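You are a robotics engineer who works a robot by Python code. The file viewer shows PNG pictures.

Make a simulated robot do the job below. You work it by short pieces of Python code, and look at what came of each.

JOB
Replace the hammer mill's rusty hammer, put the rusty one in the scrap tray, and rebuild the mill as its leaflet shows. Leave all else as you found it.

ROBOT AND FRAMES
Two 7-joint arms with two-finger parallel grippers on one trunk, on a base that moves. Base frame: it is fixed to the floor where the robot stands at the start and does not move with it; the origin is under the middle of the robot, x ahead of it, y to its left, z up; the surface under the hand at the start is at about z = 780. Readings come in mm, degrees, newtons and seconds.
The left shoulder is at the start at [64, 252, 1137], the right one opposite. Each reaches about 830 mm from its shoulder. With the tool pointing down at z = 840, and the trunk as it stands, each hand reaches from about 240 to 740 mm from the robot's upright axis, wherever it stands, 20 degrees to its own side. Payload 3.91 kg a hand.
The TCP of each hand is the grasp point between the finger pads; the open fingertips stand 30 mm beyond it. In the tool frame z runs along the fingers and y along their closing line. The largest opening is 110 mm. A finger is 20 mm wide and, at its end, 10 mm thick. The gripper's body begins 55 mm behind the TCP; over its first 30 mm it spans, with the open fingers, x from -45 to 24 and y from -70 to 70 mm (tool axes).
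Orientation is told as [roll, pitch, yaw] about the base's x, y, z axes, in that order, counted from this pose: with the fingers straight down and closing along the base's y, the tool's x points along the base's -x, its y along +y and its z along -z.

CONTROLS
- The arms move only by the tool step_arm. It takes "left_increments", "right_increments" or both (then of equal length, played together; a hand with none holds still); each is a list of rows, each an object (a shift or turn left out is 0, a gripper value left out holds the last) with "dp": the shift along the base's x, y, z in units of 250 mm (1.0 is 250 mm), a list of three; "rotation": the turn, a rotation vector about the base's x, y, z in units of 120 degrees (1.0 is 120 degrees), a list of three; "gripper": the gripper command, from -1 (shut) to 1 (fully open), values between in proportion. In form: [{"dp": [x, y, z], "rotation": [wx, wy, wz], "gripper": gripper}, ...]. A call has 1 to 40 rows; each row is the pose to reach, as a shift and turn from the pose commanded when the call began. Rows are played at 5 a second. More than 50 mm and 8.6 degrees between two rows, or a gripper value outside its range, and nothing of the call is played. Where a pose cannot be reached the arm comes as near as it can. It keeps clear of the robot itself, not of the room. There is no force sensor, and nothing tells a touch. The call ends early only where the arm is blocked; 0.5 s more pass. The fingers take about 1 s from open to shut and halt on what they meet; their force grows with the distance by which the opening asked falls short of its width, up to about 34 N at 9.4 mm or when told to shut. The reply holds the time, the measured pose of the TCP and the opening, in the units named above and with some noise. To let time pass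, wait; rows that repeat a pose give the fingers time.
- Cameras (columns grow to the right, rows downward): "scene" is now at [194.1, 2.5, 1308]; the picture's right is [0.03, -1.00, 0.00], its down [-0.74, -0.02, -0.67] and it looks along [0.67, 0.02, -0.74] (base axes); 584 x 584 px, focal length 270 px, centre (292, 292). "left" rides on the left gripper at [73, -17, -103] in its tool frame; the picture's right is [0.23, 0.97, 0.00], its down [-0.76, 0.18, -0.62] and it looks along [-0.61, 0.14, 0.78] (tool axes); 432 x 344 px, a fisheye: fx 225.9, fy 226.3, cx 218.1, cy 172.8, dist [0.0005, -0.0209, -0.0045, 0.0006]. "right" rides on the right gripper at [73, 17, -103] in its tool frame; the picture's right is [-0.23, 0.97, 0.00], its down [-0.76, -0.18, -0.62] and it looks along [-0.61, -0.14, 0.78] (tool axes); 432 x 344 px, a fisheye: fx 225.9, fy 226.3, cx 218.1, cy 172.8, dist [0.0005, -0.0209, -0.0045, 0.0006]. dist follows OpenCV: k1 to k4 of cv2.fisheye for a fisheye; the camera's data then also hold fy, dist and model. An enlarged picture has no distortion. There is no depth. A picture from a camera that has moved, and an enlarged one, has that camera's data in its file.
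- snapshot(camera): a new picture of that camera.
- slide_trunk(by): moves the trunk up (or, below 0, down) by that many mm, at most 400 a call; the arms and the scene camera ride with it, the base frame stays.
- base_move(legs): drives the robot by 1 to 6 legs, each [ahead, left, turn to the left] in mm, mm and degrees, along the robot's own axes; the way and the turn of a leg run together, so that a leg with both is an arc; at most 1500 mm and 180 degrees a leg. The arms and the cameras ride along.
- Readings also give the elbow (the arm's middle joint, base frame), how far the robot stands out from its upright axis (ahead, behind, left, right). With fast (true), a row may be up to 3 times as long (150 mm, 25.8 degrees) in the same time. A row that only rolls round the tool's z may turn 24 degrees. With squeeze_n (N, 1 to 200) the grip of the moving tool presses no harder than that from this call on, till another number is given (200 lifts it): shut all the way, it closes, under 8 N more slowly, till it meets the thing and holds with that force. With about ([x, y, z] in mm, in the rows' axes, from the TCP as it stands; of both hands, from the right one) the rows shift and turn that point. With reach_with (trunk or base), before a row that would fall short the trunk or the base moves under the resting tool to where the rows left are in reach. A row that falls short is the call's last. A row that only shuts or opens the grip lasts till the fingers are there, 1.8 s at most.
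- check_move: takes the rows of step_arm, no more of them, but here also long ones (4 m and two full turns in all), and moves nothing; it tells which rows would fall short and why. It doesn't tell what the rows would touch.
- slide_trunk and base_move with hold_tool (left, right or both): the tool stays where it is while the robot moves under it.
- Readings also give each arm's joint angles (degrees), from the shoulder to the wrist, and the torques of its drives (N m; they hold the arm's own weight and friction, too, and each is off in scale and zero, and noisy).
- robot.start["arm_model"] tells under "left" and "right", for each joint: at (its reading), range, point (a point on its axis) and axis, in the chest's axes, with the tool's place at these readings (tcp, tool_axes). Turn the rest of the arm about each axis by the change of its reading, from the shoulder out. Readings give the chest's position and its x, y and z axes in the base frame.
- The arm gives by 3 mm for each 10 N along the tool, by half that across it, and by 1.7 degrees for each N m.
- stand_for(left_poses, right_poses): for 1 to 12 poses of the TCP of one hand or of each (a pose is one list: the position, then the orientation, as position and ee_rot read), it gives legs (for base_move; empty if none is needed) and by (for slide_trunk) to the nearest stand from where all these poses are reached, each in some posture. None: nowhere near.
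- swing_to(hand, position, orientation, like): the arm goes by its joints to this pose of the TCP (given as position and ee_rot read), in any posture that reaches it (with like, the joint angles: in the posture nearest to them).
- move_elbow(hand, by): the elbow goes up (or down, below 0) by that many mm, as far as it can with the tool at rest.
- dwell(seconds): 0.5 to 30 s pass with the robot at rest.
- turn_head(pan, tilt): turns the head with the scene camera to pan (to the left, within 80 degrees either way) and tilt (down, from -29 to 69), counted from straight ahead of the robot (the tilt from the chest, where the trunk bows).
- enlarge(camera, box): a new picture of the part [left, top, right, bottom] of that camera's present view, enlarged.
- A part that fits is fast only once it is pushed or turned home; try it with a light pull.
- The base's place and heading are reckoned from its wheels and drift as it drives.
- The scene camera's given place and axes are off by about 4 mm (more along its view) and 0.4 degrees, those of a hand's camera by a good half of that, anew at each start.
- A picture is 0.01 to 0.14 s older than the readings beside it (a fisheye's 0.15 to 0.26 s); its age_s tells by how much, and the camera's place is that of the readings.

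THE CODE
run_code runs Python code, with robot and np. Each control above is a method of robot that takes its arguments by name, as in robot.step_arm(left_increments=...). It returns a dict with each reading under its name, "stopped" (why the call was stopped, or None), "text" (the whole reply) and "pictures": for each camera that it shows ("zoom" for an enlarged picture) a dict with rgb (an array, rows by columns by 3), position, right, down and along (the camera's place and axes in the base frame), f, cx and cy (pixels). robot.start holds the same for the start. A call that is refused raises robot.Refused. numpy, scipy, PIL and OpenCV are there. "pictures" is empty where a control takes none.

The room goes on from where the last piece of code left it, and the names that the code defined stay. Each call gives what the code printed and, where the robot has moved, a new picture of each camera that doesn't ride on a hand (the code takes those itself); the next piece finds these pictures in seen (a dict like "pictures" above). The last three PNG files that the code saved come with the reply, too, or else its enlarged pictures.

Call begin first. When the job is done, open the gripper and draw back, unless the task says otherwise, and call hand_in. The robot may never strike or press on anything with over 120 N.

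Request:
begin()

```text
The code runs in /workdir/runs/start0.
clock: 0.0
left_position: [328.1, 160.8, 1102.5]
left_ee_rot: [-0.1, 0.0, -0.1]
left_width: 110.1
left_joint angles: [136.9, 44.2, -78.5, 131.1, 118.0, -98.9, 90.7]
left_joint torques: [12.67, -1.81, 5.65, -4.02, -0.01, 0.1, 0.14]
left_elbow: [304.9, 466.0, 1231.6]
right_position: [407.8, -145.6, 1102.9]
right_ee_rot: [0.0, 0.0, 0.0]
right_width: 110.0
right_joint angles: [127.9, 37.3, -74.0, 115.6, -71.6, 106.2, -97.8]
right_joint torques: [12.6, -0.48, 7.25, -3.38, -0.29, -0.21, 0.08]
right_elbow: [338.6, -431.5, 1200.2]
trunk travel left (down, up): [-400.0, 114.0]
robot x, y, heading: [0.7, -2.1, 0.2]
stands out: [453.0, 291.0, 532.0, 501.0]
chest position: [45.5, -0.4, 1145.1]
chest axes: [[0.8926, 0.0, -0.4508], [0.0, 1.0, 0.0], [0.4508, 0.0, 0.8926]]
head pan, tilt: [1.7, 47.6]
at 0 s; pictures: scene
```

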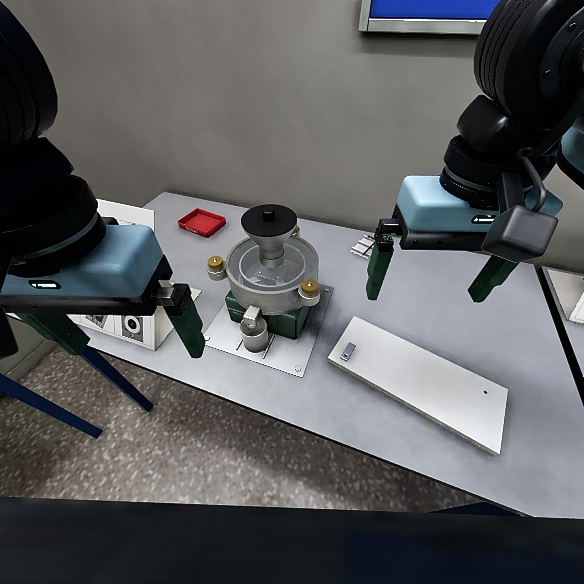

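```python
from PIL import Image
import json
def save(p,name,scale=1):
    im=Image.fromarray(np.asarray(p['rgb']).astype(np.uint8))
    if scale!=1: im=im.resize((int(im.width*scale),int(im.height*scale)),Image.LANCZOS)
    im.save(name)
print(robot.start.keys())
print(robot.start['arm_model'])
r=robot.enlarge(camera='scene',box=[190,190,350,390]); save(r['pictures']['zoom'],'a.png'); print(r['text'])
print({k:v for k,v in r['pictures']['zoom'].items() if k!='rgb'}, r['pictures']['zoom']['rgb'].shape)
r=robot.enlarge(camera='scene',box=[50,180,230,360]); save(r['pictures']['zoom'],'b.png')
r=robot.enlarge(camera='scene',box=[310,220,530,460]); save(r['pictures']['zoom'],'c.png')
```

```text
dict_keys(['stopped', 'text', 'clock', 'left_position', 'left_ee_rot', 'left_width', 'left_joint angles', 'left_joint torques', 'left_elbow', 'right_position', 'right_ee_rot', 'right_width', 'right_joint angles', 'right_joint torques', 'right_elbow', 'trunk travel left (down, up)', 'robot x, y, heading', 'stands out', 'chest position', 'chest axes', 'head pan, tilt', 'pictures', 'arm_model'])
{'left': {'at': [136.9, 44.18, -78.53, 131.08, 117.97, -98.9, 90.66], 'range': [[-66.0, 170.0], [-23.0, 147.0], [-147.0, 147.0], [2.0, 144.0], [-164.0, 164.0], [-115.0, 115.0], [-172.0, 172.0]], 'point': [[20.0, 182.0, 0.0], [20.0, 252.0, 0.0], [68.9, 321.6, 52.3], [192.7, 462.8, 193.3], [202.3, 367.6, 230.9], [185.7, 161.3, 258.9], [210.4, 161.3, 209.8]], 'axis': [[0.0, -1.0, 0.0], [-0.7302, 0.0, 0.6832], [-0.49, -0.6969, -0.5237], [0.8103, -0.1426, -0.5684], [0.0797, 0.9878, -0.1342], [-0.8928, 0.0109, -0.4503], [-0.4503, 0.001, 0.8929]], 'slides': [False, False, False, False, False, False, False], 'tcp': [271.2, 161.1, 89.2], 'tool_axes': [[-0.8929, -0.0006, -0.4503], [-0.0001, 1.0, -0.0011],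 [0.4503, -0.001, -0.8929]]}, 'right': {'at': [127.91, 37.31, -73.97, 115.56, -71.56, 106.23, -97.83], 'range': [[-66.0, 170.0], [-23.0, 147.0], [-147.0, 147.0], [2.0, 144.0], [-164.0, 164.0], [-115.0, 115.0], [-172.0, 172.0]], 'point': [[20.0, -182.0, 0.0], [20.0, -252.0, 0.0], [82.7, -312.5, 48.8], [237.5, -430.8, 179.9], [257.4, -343.8, 230.9], [255.4, -145.1, 295.4], [280.2, -145.1, 246.3]], 'axis': [[0.0, -1.0, 0.0], [0.6145, 0.0, -0.7889], [0.6275, -0.6061, 0.4887], [-0.7226, -0.2196, 0.6554], [-0.0092, 0.9512, 0.3085], [-0.8843, 0.1363, -0.4466], [0.4508, 0.0001, -0.8926]], 'slides': [False, False, False, False, False, False, False], 'tcp': [341.1, -145.1, 125.8], 'tool_axes': [[-0.8926, 0.0001, -0.4508], [0.0, 1.0, 0.0001], [0.4508, 0.0001, -0.8926]]}}
2.92 times; it has an f, cx and cy of its own
{'position': array([ 194.1,    2.5, 1308. ]), 'right': array([ 0.0303, -0.9995,  0.    ]), 'down': array([-0.7381, -0.0224, -0.6743]), 'along': array([ 0.674 ,  0.0204, -0.7385]), 'f': 788.9, 'cx': 356.2, 'cy': 297.8, 'age_s': 0.03} (584, 584, 3)
at 0 s; pictures: a.png, b.png, c.png
```

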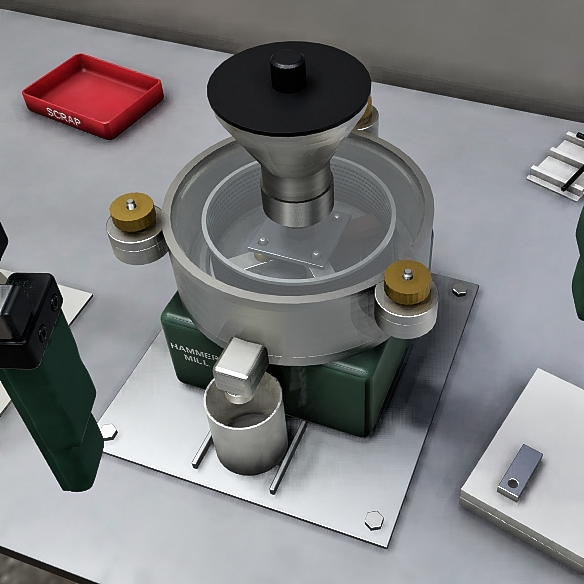

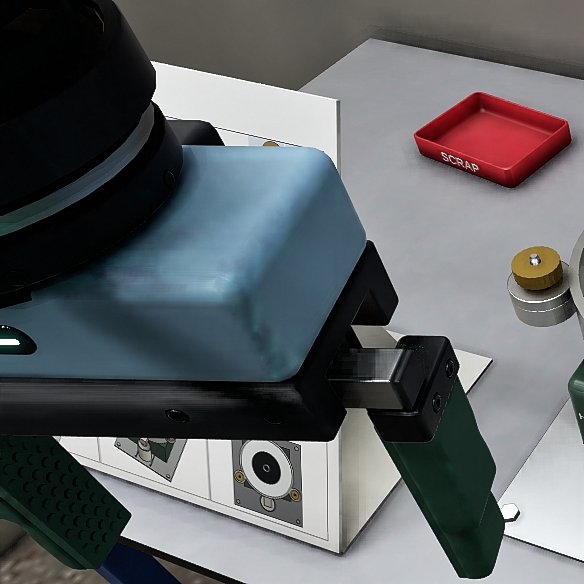

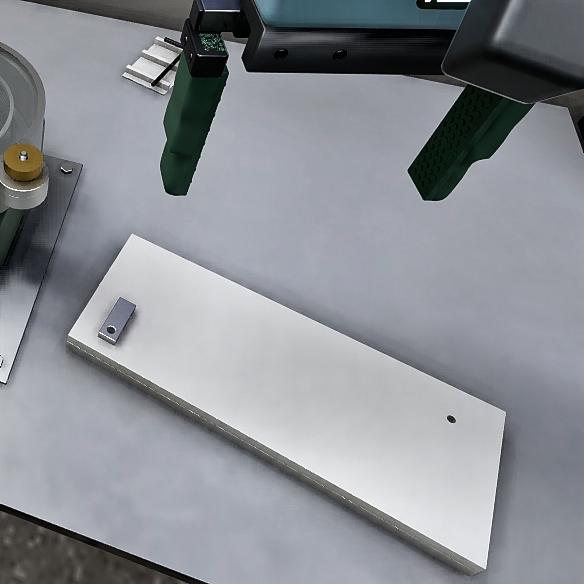

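```python
r=robot.snapshot(camera='left'); save(r['pictures']['left'],'a.png',2); print({k:v for k,v in r['pictures']['left'].items() if k!='rgb'})
r=robot.snapshot(camera='right'); save(r['pictures']['right'],'b.png',2)
print(r['text'])
```

```text
{'position': array([ 256.1,  144.4, 1207.3]), 'right': array([-0.2283,  0.9736, -0.0029]), 'down': array([0.7617, 0.1805, 0.6224]), 'along': array([ 0.6065,  0.1399, -0.7827]), 'f': 225.9, 'cx': 218.1, 'cy': 172.8, 'fy': 226.3, 'dist': array([ 0.0005, -0.0209, -0.0045,  0.0006]), 'model': 'fisheye', 'age_s': 0.233}
taken
at 0 s; pictures: a.png, b.png
```

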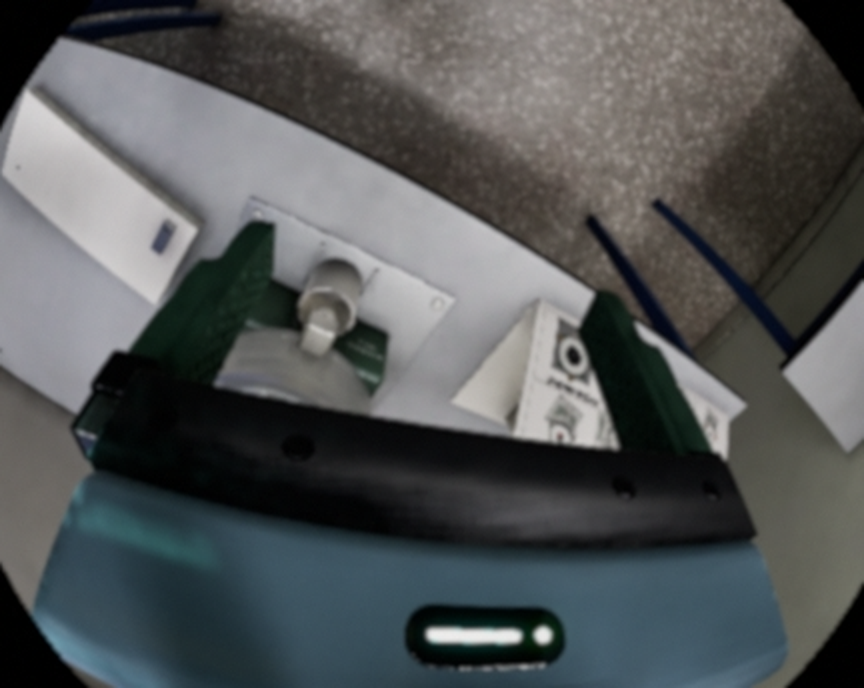

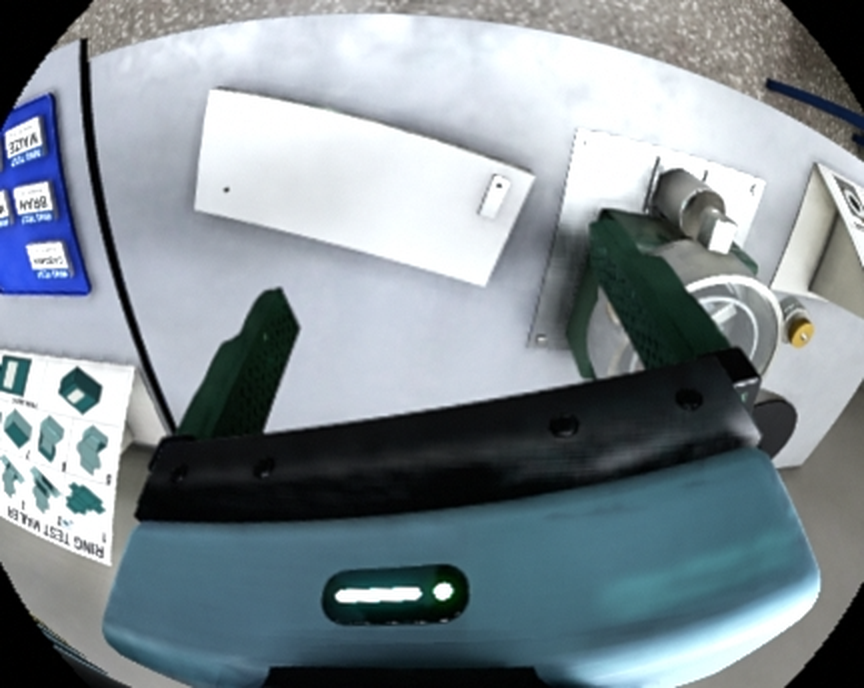

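```python
import cv2
from scipy.spatial.transform import Rotation as Rot
def ray(p,u,v):
    if p.get('model')=='fisheye':
        K=np.array([[p['f'],0,p['cx']],[0,p['fy'],p['cy']],[0,0,1]])
        xy=cv2.fisheye.undistortPoints(np.array([[[u,v]]],float),K,np.array(p['dist'],float))[0,0]
    else:
        xy=[(u-p['cx'])/p['f'],(v-p['cy'])/p.get('fy',p['f'])]
    d=np.array(p['right'])*xy[0]+np.array(p['down'])*xy[1]+np.array(p['along'])
    return np.array(p['position'],float),d/np.linalg.norm(d)
def onz(p,u,v,z):
    o,d=ray(p,u,v); return o+d*(z-o[2])/d[2]
def proj(p,X):
    X=np.array(X,float)-p['position']; c=np.array([X@p['right'],X@p['down'],X@p['along']])
    if p.get('model')=='fisheye':
        K=np.array([[p['f'],0,p['cx']],[0,p['fy'],p['cy']],[0,0,1]])
        return cv2.fisheye.distortPoints(np.array([[c[:2]/c[2]]]),K,np.array(p['dist'],float))[0,0]
    return np.array([p['cx']+p['f']*c[0]/c[2],p['cy']+p.get('fy',p['f'])*c[1]/c[2]])
def tri(obs):
    A=np.zeros((3,3));b=np.zeros(3)
    rs=[ray(*o) for o in obs]
    for o,d in rs:
        M=np.eye(3)-np.outer(d,d);A+=M;b+=M@o
    X=np.linalg.solve(A,b)
    return X,[round(float(np.linalg.norm(np.cross(X-o,d))),2) for o,d in rs]
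np.set_printoptions(precision=1,suppress=True)
S0=robot.start['pictures']['scene']
for n,(u,v) in dict(leafR=(156,349),tray=(201,225),plateFR=(303,377),plateFL=(204,345),plateBR=(334,287),b1=(328,361),b2=(354,319),b3=(508,391),b4=(500,456),rack=(362,250),edge1=(200,387),edge2=(500,505),corner=(164,192),back=(540,268)).items():
    print(n,onz(S0,u,v,780))
```

```text
leafR [495.7 313.5 780. ]
tray [976.7 337.6 780. ]
plateFR [440.2 -12.7 780. ]
plateFL [509.  209.6 780. ]
plateBR [697.6 -95.4 780. ]
b1 [477.9 -66.2 780. ]
b2 [ 591.9 -135.9  780. ]
b3 [ 423.3 -419.   780. ]
b4 [ 308.8 -348.3  780. ]
rack [ 857.8 -193.4  780. ]
edge1 [412.8 193.5 780. ]
edge2 [ 242.1 -316.2  780. ]
corner [1201.4  544.8  780. ]
back [ 791.2 -693.9  780. ]
at 0 s; pictures: none, as the robot has not moved
```

```python
R0=np.diag([-1.,1,-1])
def Rof(rpy): return Rot.from_euler('xyz',rpy,degrees=True).as_matrix()@R0
def rpyof(R): return Rot.from_matrix(R@R0.T).as_euler('xyz',degrees=True)
ST={'last':robot.start}
def upd(r):
    if 'left_position' in r: ST['last']=r
    return r
def pose(h):
    r=ST['last']; return np.array(r[h+'_position'],float),Rof(r[h+'_ee_rot'])
def show(r=None):
    r=r or ST['last']
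    print('t',r.get('clock'),'stopped',r.get('stopped'))
    for h in('left','right'): print(' ',h,r[h+'_position'],r[h+'_ee_rot'],'w',r[h+'_width'],'q',r[h+'_joint angles'])
def rows_to(h,pos=None,rpy=None,g=None,step=35,astep=7,n=None,R=None,hold=0):
    p0,Ra=pose(h)
    d=np.zeros(3) if pos is None else np.array(pos,float)-p0
    if rpy is not None: R=Rof(rpy)
    rv=np.zeros(3) if R is None else Rot.from_matrix(R@Ra.T).as_rotvec(degrees=True)
    if n is None: n=max(1,int(np.ceil(np.linalg.norm(d)/step)),int(np.ceil(np.linalg.norm(rv)/astep)))
    rows=[]
    for i in list(range(1,n+1))+[n]*hold:
        row={'dp':list(map(float,d*i/n/250)),'rotation':list(map(float,rv*i/n/120))}
        if g is not None: row['gripper']=float(g)
        rows.append(row)
    return rows
def move(h,pos=None,rpy=None,g=None,step=35,astep=7,n=None,R=None,hold=0,quiet=False,**kw):
    rows=rows_to(h,pos,rpy,g,step,astep,n,R,hold)
    r=upd(robot.step_arm(**{h+'_increments':rows},**kw))
    if r['stopped'] or not quiet:
        print(h,r[h+'_position'],r[h+'_ee_rot'],'w',r[h+'_width'],'stopped:',r['stopped'])
    return r
def chk(h,pos=None,rpy=None,R=None):
    rows=rows_to(h,pos,rpy,None,R=R)
    r=robot.check_move(**{h+'_increments':rows}); print(r['text']); return r
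chk('left',[180,430,1150],[0,0,30])
r=move('left',[180,430,1150],[0,0,30]); print(r['text'])
r=upd(robot.turn_head(pan=40,tilt=40))
```

```text
left hand would fall short: row 7, 8, 9 (row 7: joint 4, 6 at its end (1 is at the shoulder); short by 30.0 mm and 3.0 degrees; another posture of the arm reaches the last pose; with reach_with the robot looks for a place from which the rows are in reach)
left [226.7, 345.0, 1134.5] [-0.1, 0.1, 20.7] w 110.1 stopped: None
clock: 2.0
left_position: [226.7, 345.0, 1134.5]
left_ee_rot: [-0.1, 0.1, 20.7]
left_width: 110.1
left_joint angles: [154.8, 86.7, -79.9, 142.7, 132.9, -115.0, 86.9]
left_joint torques: [4.94, -7.87, 4.17, -4.86, 0.07, -0.01, 0.19]
left_elbow: [97.5, 583.5, 1175.3]
left hand out of reach, approached as far as the arm can: row 7 (row 7: joint 4, 6 at its end (1 is at the shoulder); short by 29.0 mm and 3.0 degrees)
right_position: [406.6, -145.6, 1102.3]
right_ee_rot: [0.0, 0.1, 0.0]
right_width: 110.0
right_joint angles: [127.0, 37.5, -74.5, 115.8, -72.2, 105.7, -98.0]
right_joint torques: [12.82, -0.02, 7.91, -2.94, -0.2, -0.05, 0.18]
right_elbow: [337.2, -431.1, 1200.7]
left joints allow a turn about the tool's z of: [250.0, -80.0]
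trunk travel left (down, up): [-400.0, 114.0]
robot x, y, heading: [0.7, -2.1, 0.2]
stands out: [453.0, 289.0, 650.0, 501.0]
chest position: [44.0, 0.3, 1150.2]
chest axes: [[0.8961, 0.0, -0.4439], [0.0, 1.0, 0.0], [0.4439, 0.0, 0.8961]]
head pan, tilt: [1.7, 47.6]
at 4 s; pictures: scene
```

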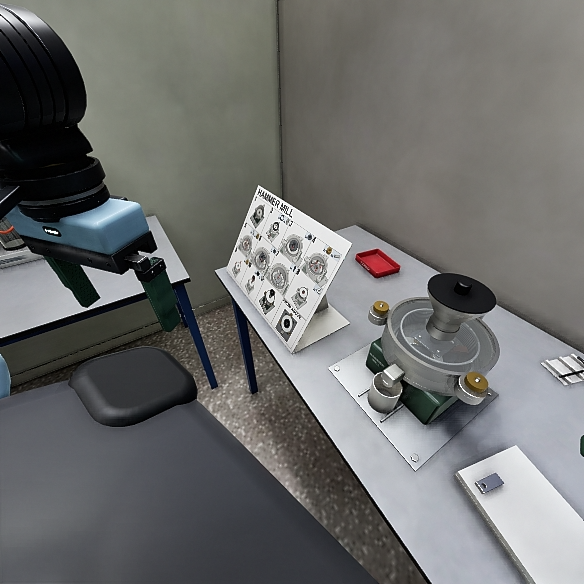

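```python
def zoom(cam,box,name=None,scale=1):
    r=robot.enlarge(camera=cam,box=[int(b) for b in box]); p=r['pictures']['zoom']
    if name: save(p,name,scale)
    return p
Z1=zoom('scene',[205,180,375,355],'a.png',2)
Z2=zoom('scene',[240,180,345,285],'b.png',2)
Z3=zoom('scene',[222,245,327,350],'c.png',2)
```

```text
at 4 s; pictures: a.png, b.png, c.png
```

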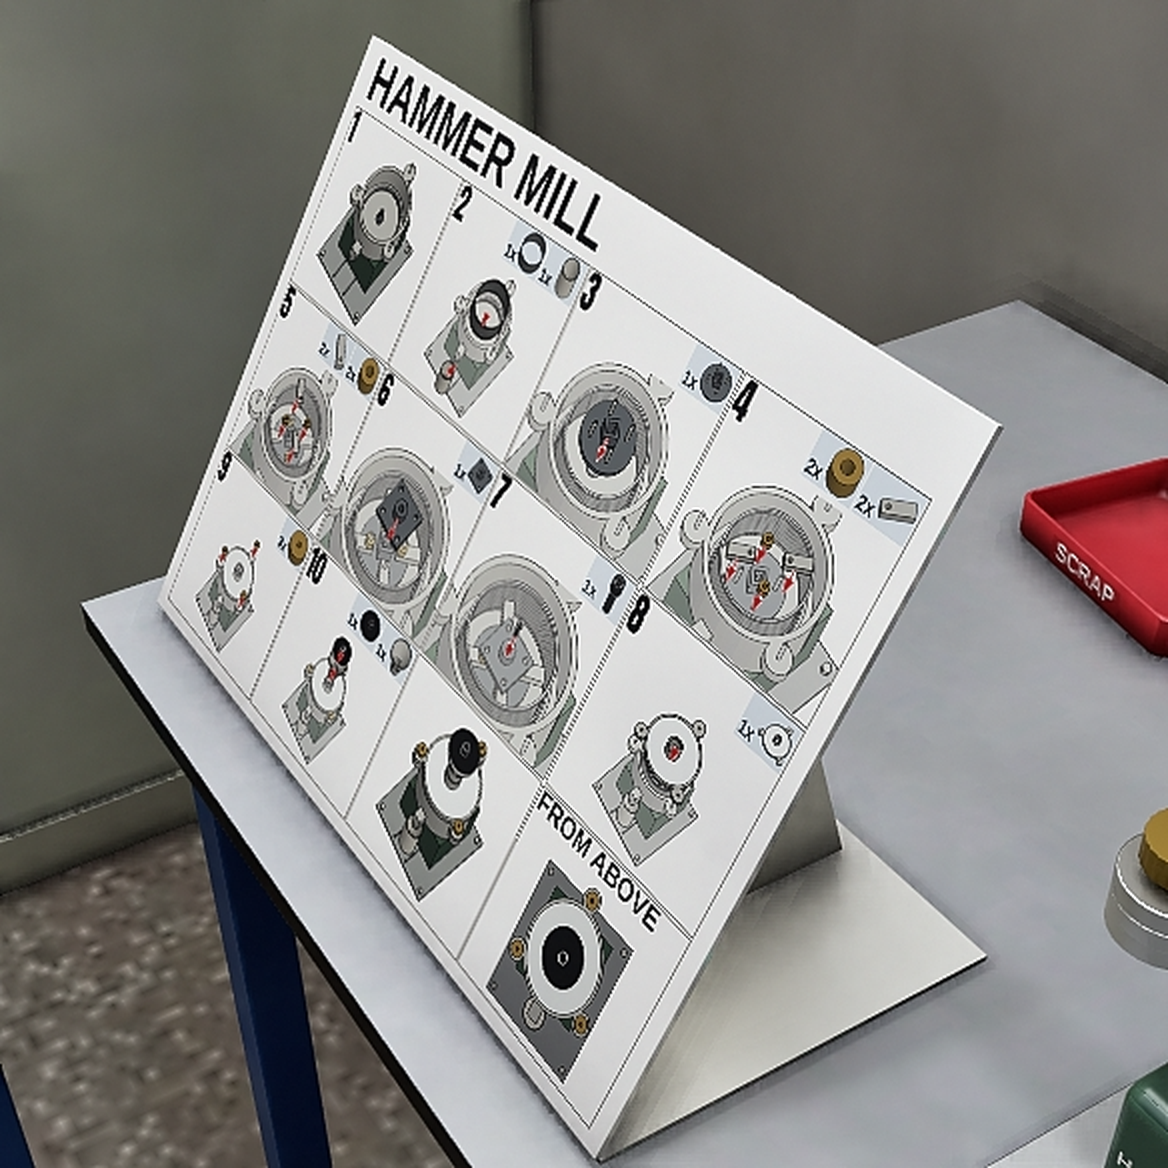

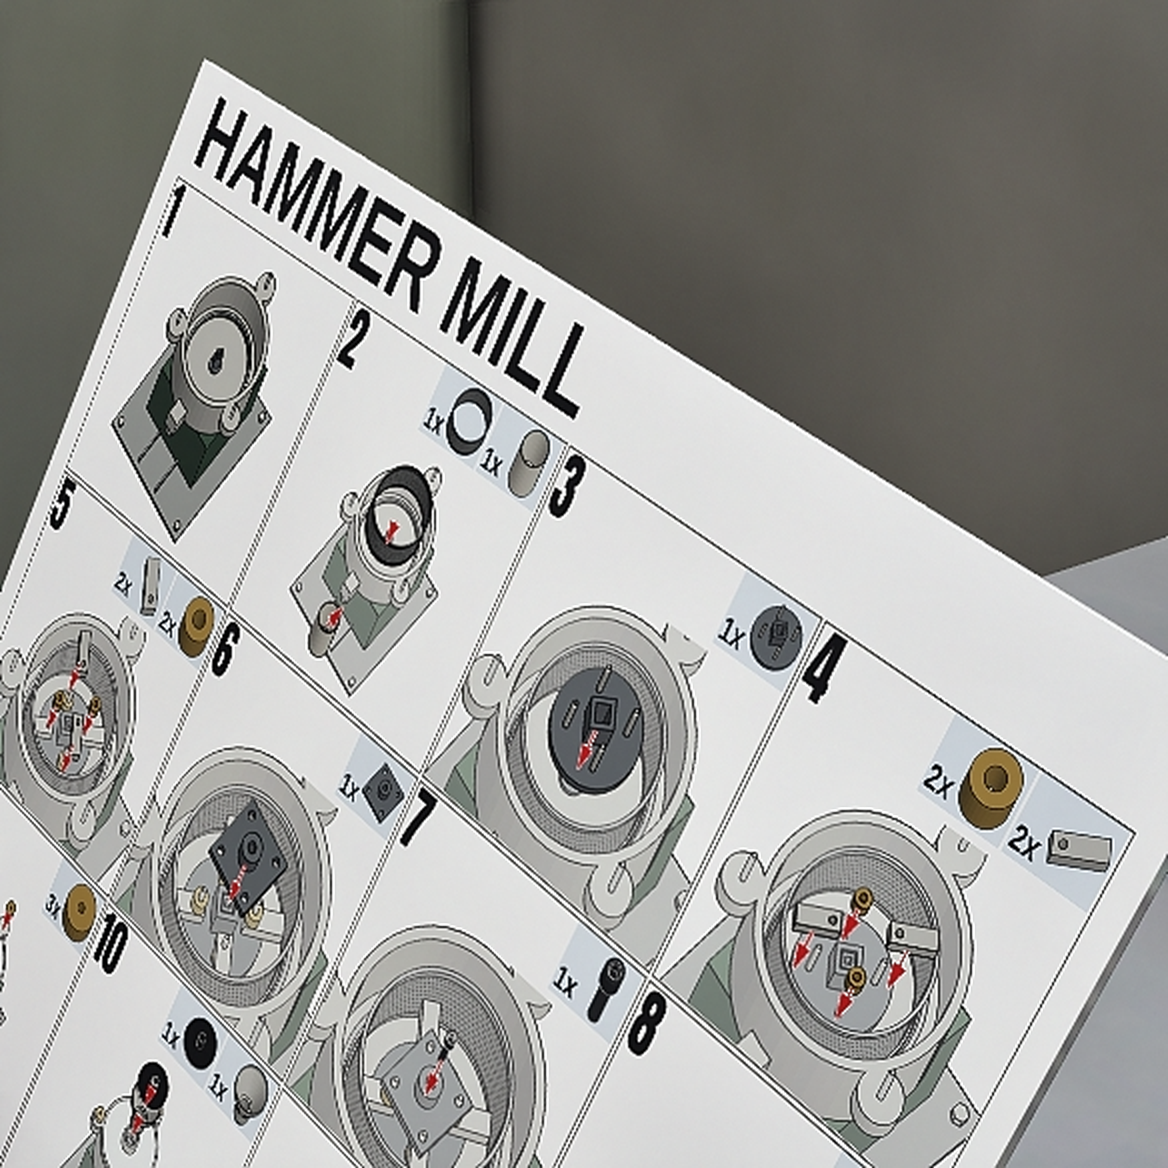

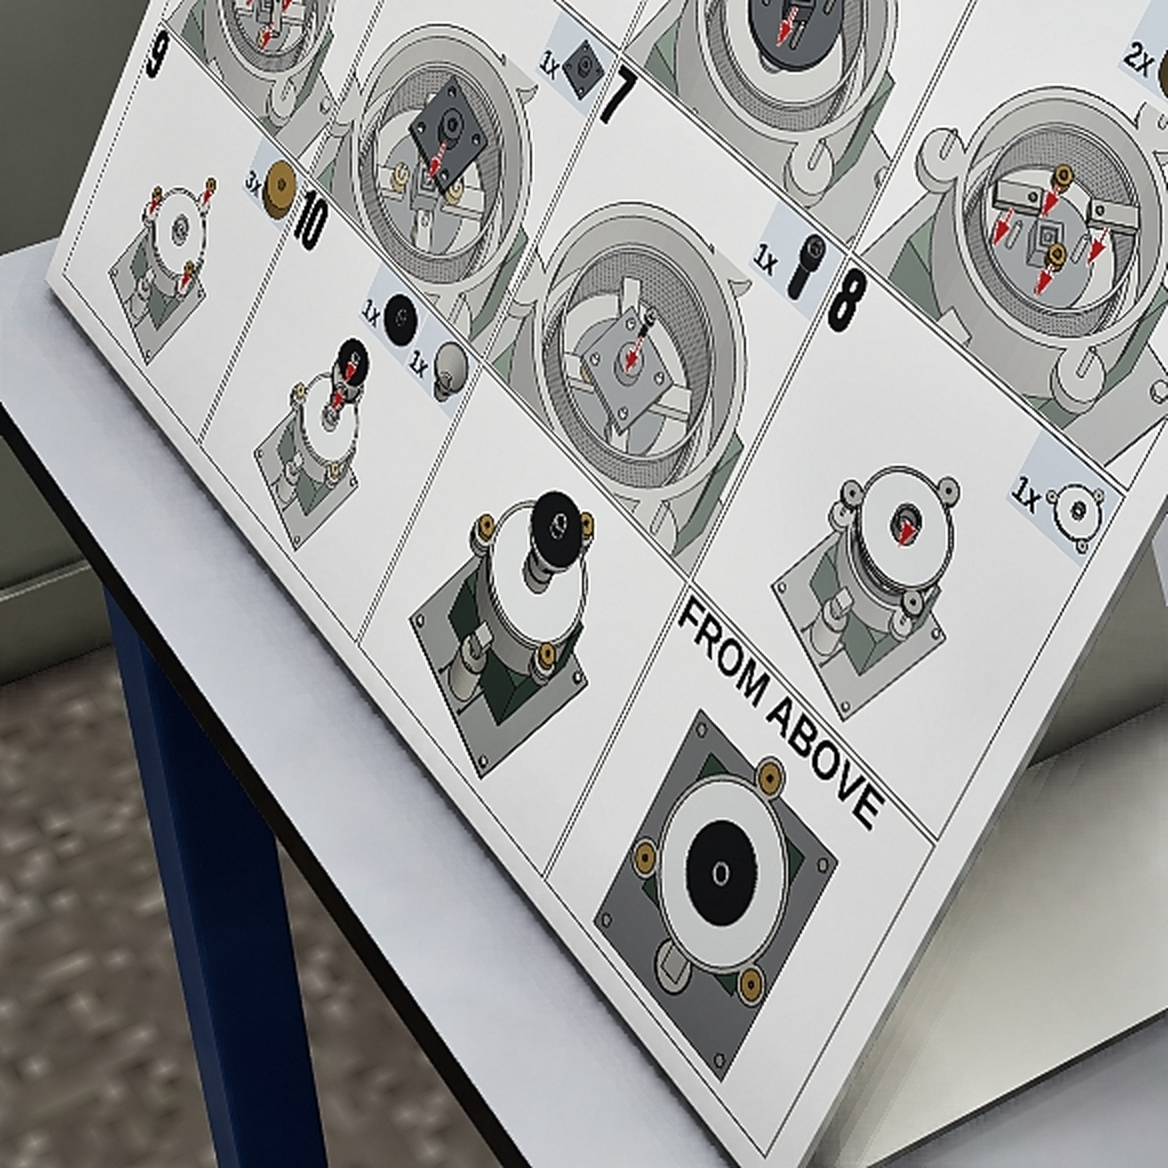

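```python
S1=seen['scene']
# leaflet corners in Z1 (2x picture)
cs=[(373,36),(1001,427),(600,1158),(158,608)]
rays=[ray(Z1,u/2,v/2) for u,v in cs]
def rect_from(p,W=1600,H=1200):
    src=np.float32([proj(p,o+d*600) for o,d in rays]); 
    M=cv2.getPerspectiveTransform(src,np.float32([[0,0],[W,0],[W,H],[0,H]]))
    img=cv2.warpPerspective(np.asarray(p['rgb']),M,(W,H),flags=cv2.INTER_CUBIC)
    m=cv2.warpPerspective(np.ones((584,584),np.uint8),M,(W,H),flags=cv2.INTER_NEAREST)
    return img,cv2.erode(m,np.ones((9,9),np.uint8))
out=np.zeros((1200,1600,3),np.uint8)
for box in [[215,180,312,277],[260,200,357,297],[215,240,312,337],[250,260,347,357]]:
    p=zoom('scene',box); img,m=rect_from(p); out[m>0]=img[m>0]
Image.fromarray(out).save('a.png')
Image.fromarray(out[100:520,780:1600]).resize((1640,840),Image.LANCZOS).save('b.png')
Image.fromarray(out[460:860,0:1220]).resize((1830,600),Image.LANCZOS).save('c.png')
```

```text
at 4 s; pictures: a.png, b.png, c.png
```

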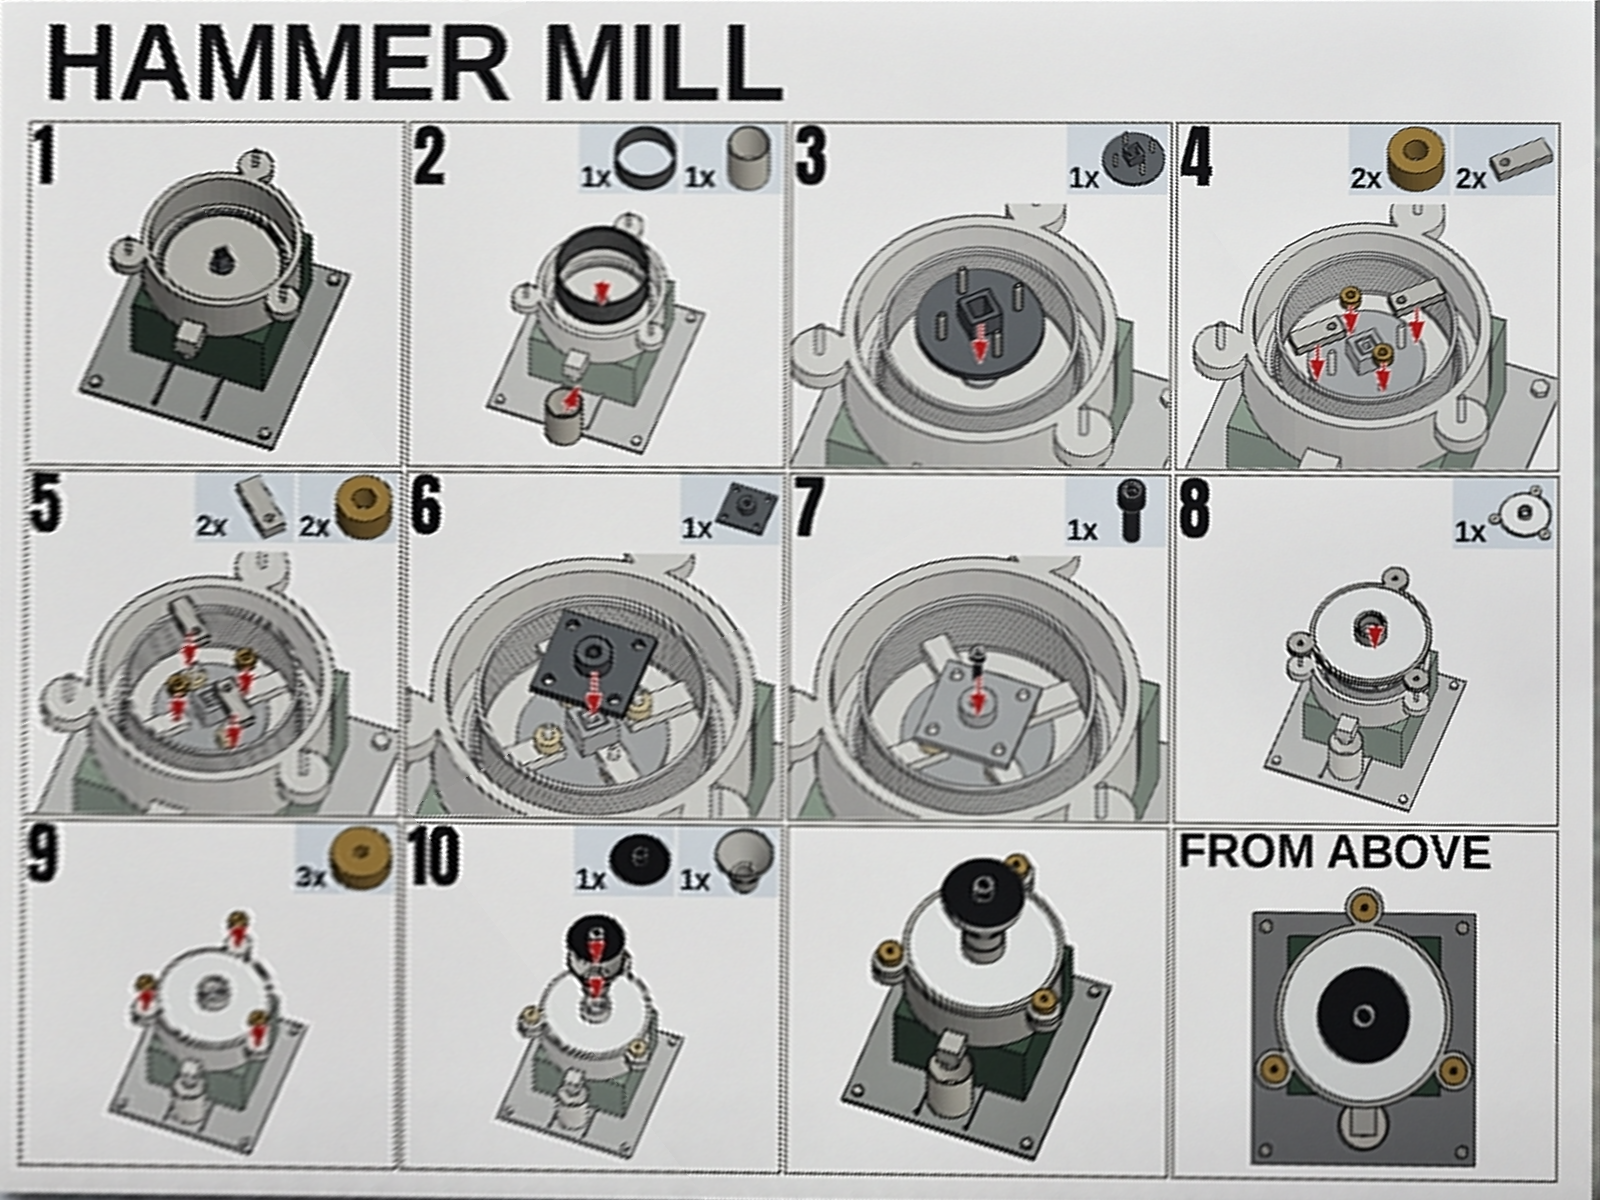

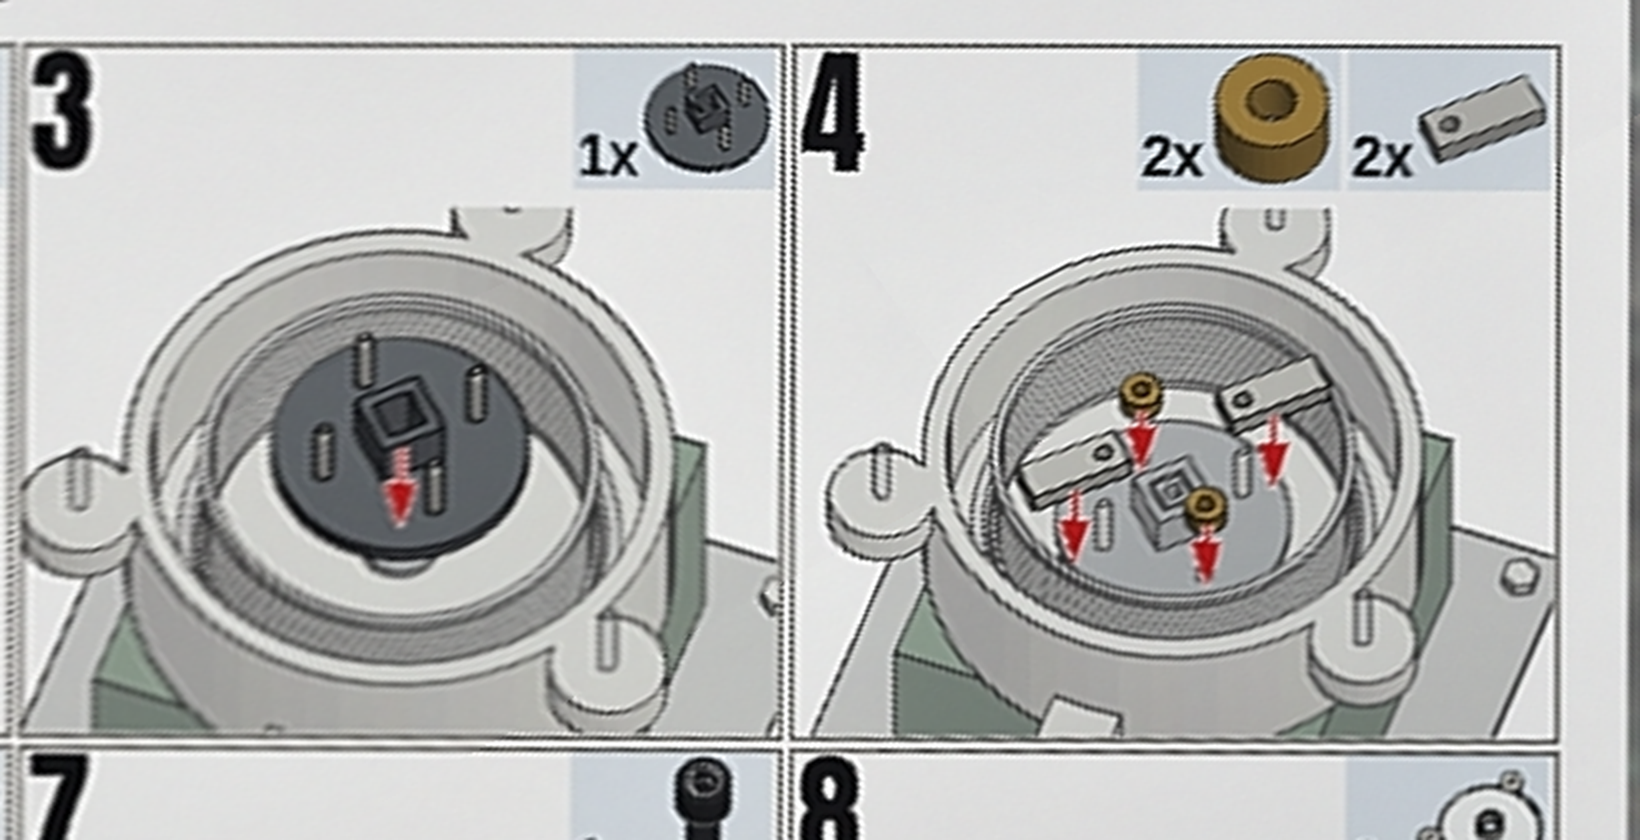

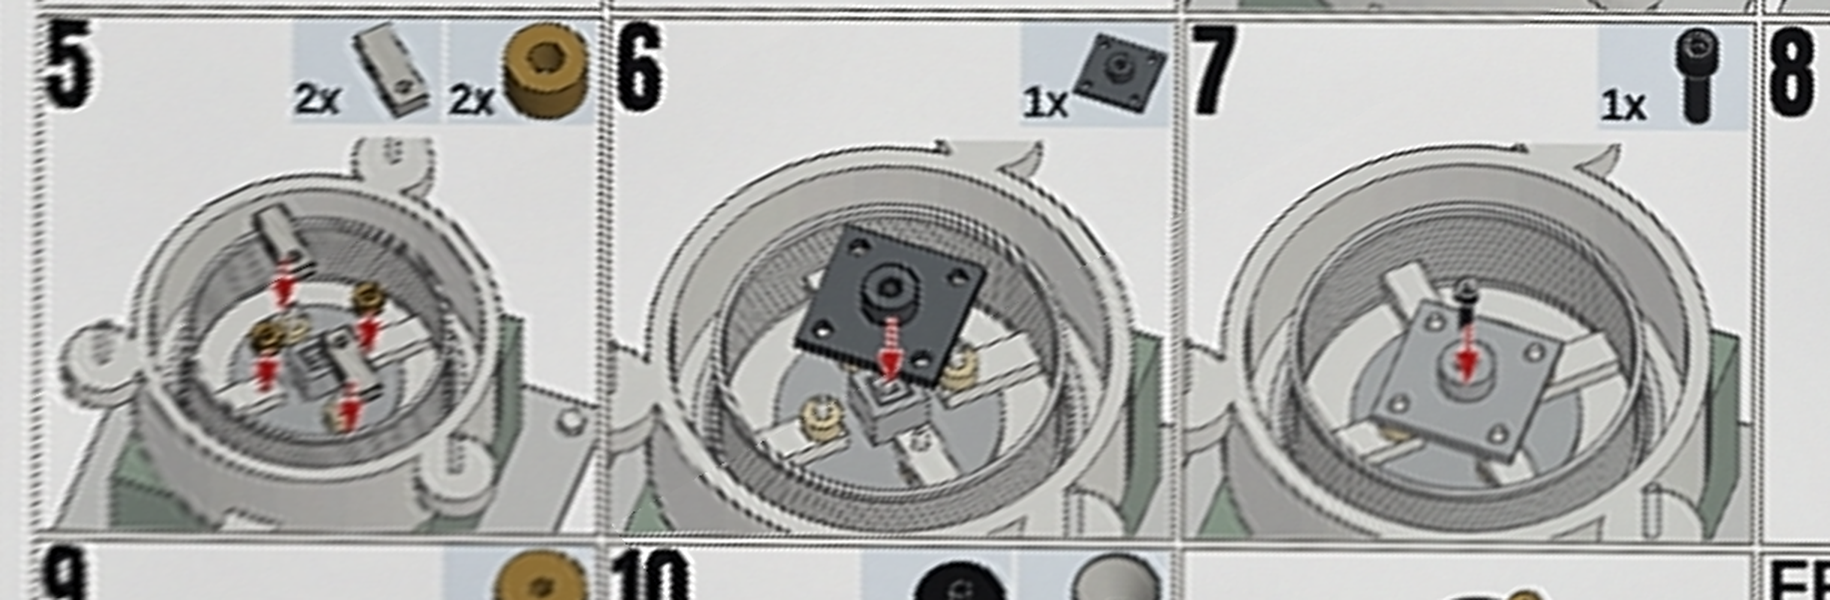

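```python
r=move('right',[330,-340,1140],[0,0,-20])
r=upd(robot.turn_head(pan=-5,tilt=45)); S2=r['pictures']['scene'] if 'scene' in r['pictures'] else robot.snapshot(camera='scene')['pictures']['scene']
def zoomat(cam,p,X,half,name=None,scale=1):
    u,v=proj(p,X); return zoom(cam,[u-half,v-half,u+half,v+half],name,scale)
Za=zoomat('scene',S2,[580,50,900],60,'a.png',2)
Zb=zoomat('scene',S2,[858,-193,780],48,'b.png',2)
Zc=zoomat('scene',S2,[490,-110,790],48,'c.png',1)
```

```text
right [329.1, -339.9, 1139.7] [-0.2, 0.2, -20.2] w 110.0 stopped: None
at 7 s; pictures: scene, a.png, b.png, c.png
```

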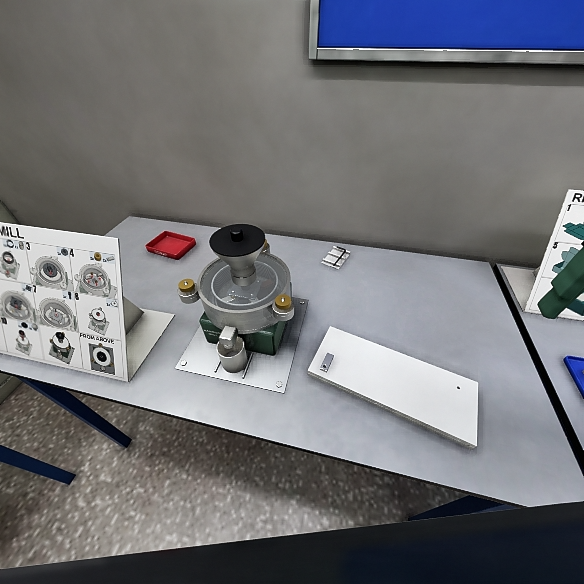

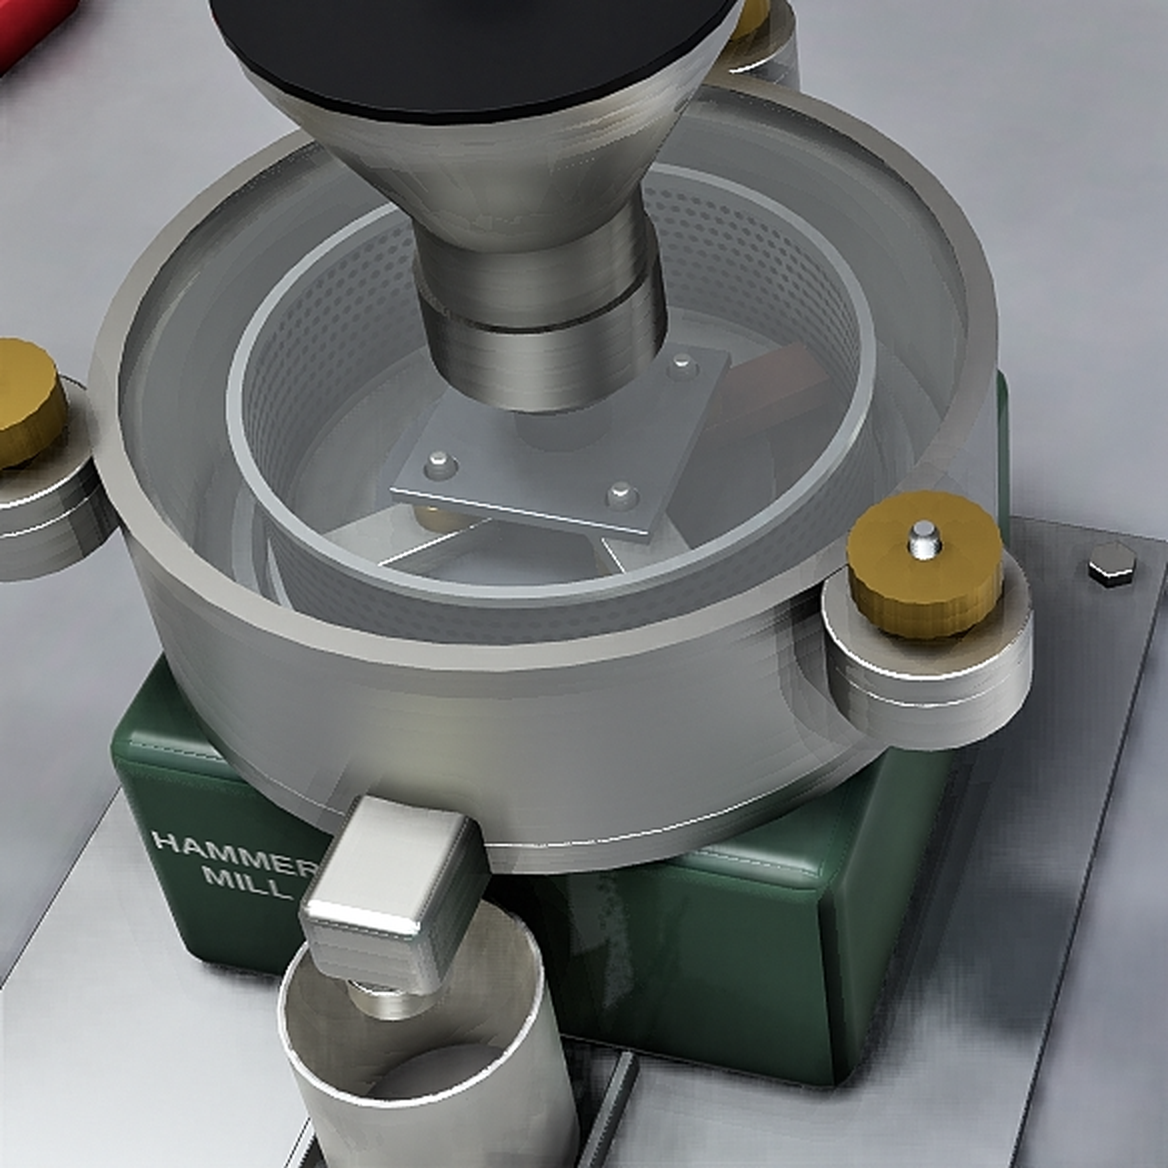

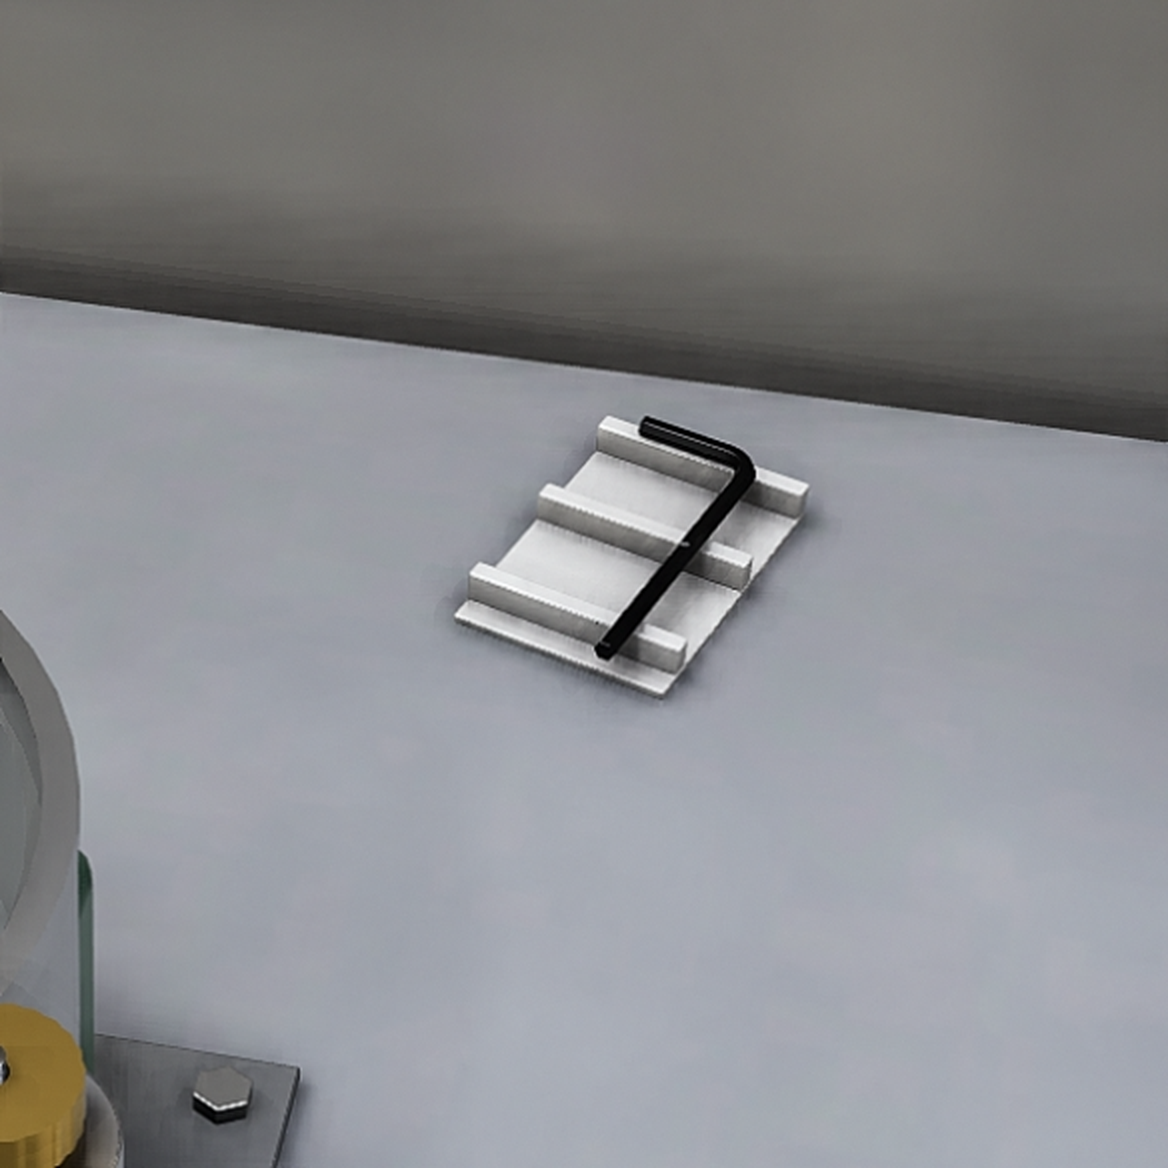

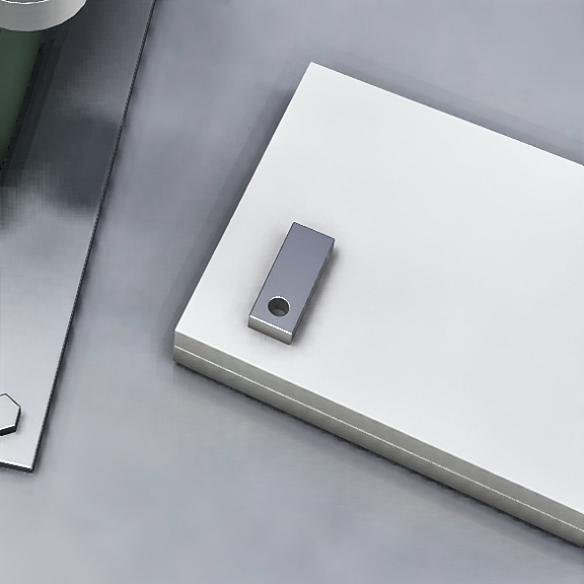

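```python
import time
for n,(u,v) in dict(plateFR=(284,393),plateFL=(176,367),plateBR=(310,299),edge1=(130,407),edge2=(500,498),backL=(131,216),backR=(489,262),tray=(171,248),rack=(335,259)).items():
    print(n,onz(S2,u,v,780))
r=robot.stand_for(left_poses=[[977,338,830,0,0,-18.5],[600,60,950,0,0,-18.5]],right_poses=[[858,-193,815,0,0,-18.5],[600,60,950,0,0,-18.5],[600,60,1100,0,0,-18.5],[450,-240,830,0,0,-18.5]])
print(r)
show()
```

```text
plateFR [439.3 -12.  780. ]
plateFL [518.7 220.9 780. ]
plateBR [ 697.9 -100.5  780. ]
edge1 [437.2 292.5 780. ]
edge2 [ 237.3 -344.1  780. ]
backL [1202.9  537.6  780. ]
backR [ 809.  -686.3  780. ]
tray [972.7 333.2 780. ]
rack [ 866.3 -203.9  780. ]
{'stopped': None, 'text': 'legs: [[300.0, 225.0, 0.0], [0.0, 0.0, -15.0]]\nby: 0.0', 'legs': [[300.0, 225.0, 0.0], [0.0, 0.0, -15.0]], 'by': 0.0, 'pictures': {}}
t 6.9 stopped None
  left [226.9, 344.9, 1135.0] [-0.1, 0.0, 20.7] w 110.1 q [154.2, 86.7, -79.4, 142.7, 132.9, -115.1, 86.9]
  right [329.4, -339.4, 1139.7] [-0.3, 0.2, -20.2] w 110.0 q [137.7, 74.4, -74.7, 127.4, -61.6, 114.0, -99.8]
at 7 s; pictures: scene
```

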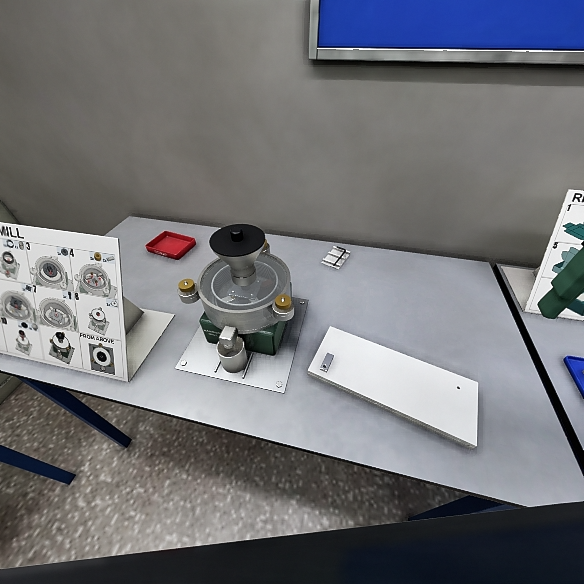

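```python
chk('right',[400,-340,1120],[0,0,120])
chk('right',[400,-340,1120],[0,0,-200])
print(ST['last']['text'])
```

```text
right hand would fall short: row 11, 12, 13, 14, 15, 16, 17, 18, 19, 20, 21 (row 11: joint 6, 7 at its end (1 is at the shoulder); short by 2.0 mm and 3.0 degrees; another posture of the arm reaches the last pose; with reach_with the robot looks for a place from which the rows are in reach)
every row is in reach
clock: 6.9
left_position: [226.9, 344.9, 1135.0]
left_ee_rot: [-0.1, 0.0, 20.7]
left_width: 110.1
left_joint angles: [154.2, 86.7, -79.4, 142.7, 132.9, -115.1, 86.9]
left_joint torques: [5.02, -7.32, 3.89, -4.37, -0.01, 0.17, 0.13]
left_elbow: [96.8, 582.5, 1175.4]
right_position: [329.4, -339.4, 1139.7]
right_ee_rot: [-0.3, 0.2, -20.2]
right_width: 110.0
right_joint angles: [137.7, 74.4, -74.7, 127.4, -61.6, 114.0, -99.8]
right_joint torques: [7.53, -4.07, 5.78, -4.89, -0.22, -0.11, 0.05]
right_elbow: [170.7, -563.5, 1188.1]
trunk travel left (down, up): [-404.0, 110.0]
robot x, y, heading: [0.7, -2.1, 0.2]
stands out: [381.0, 289.0, 650.0, 635.0]
chest position: [43.9, 0.3, 1150.6]
chest axes: [[0.8963, 0.0, -0.4434], [0.0, 1.0, 0.0], [0.4434, 0.0, 0.8963]]
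head pan, tilt: [-5.0, 45.0]
at 7 s; pictures: scene
```

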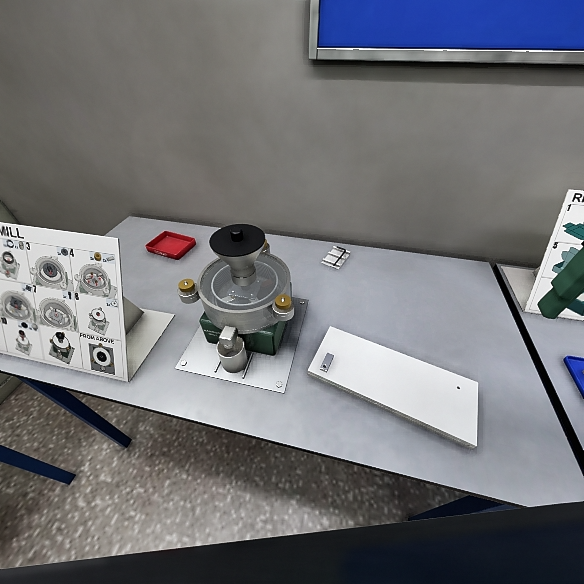

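```python
move('right',[400,-340,1120],[0,0,-110])
move('right',[400,-340,1120],[0,0,-200])
P=robot.snapshot(camera='right')['pictures']['right']; save(P,'a.png',2); show()
```

```text
right [400.5, -339.6, 1120.8] [0.3, -0.2, -110.1] w 110.0 stopped: None
right [399.1, -340.5, 1119.7] [-0.1, 0.2, 160.0] w 110.0 stopped: None
t 12.7 stopped None
  left [226.8, 345.0, 1135.0] [-0.1, 0.0, 20.7] w 110.1 q [154.3, 86.6, -79.3, 142.6, 133.0, -115.1, 86.9]
  right [399.1, -340.5, 1119.7] [-0.1, 0.2, 160.0] w 110.0 q [145.1, 68.5, -92.5, 116.9, -69.4, 106.5, 71.1]
at 13 s; pictures: scene, a.png
```

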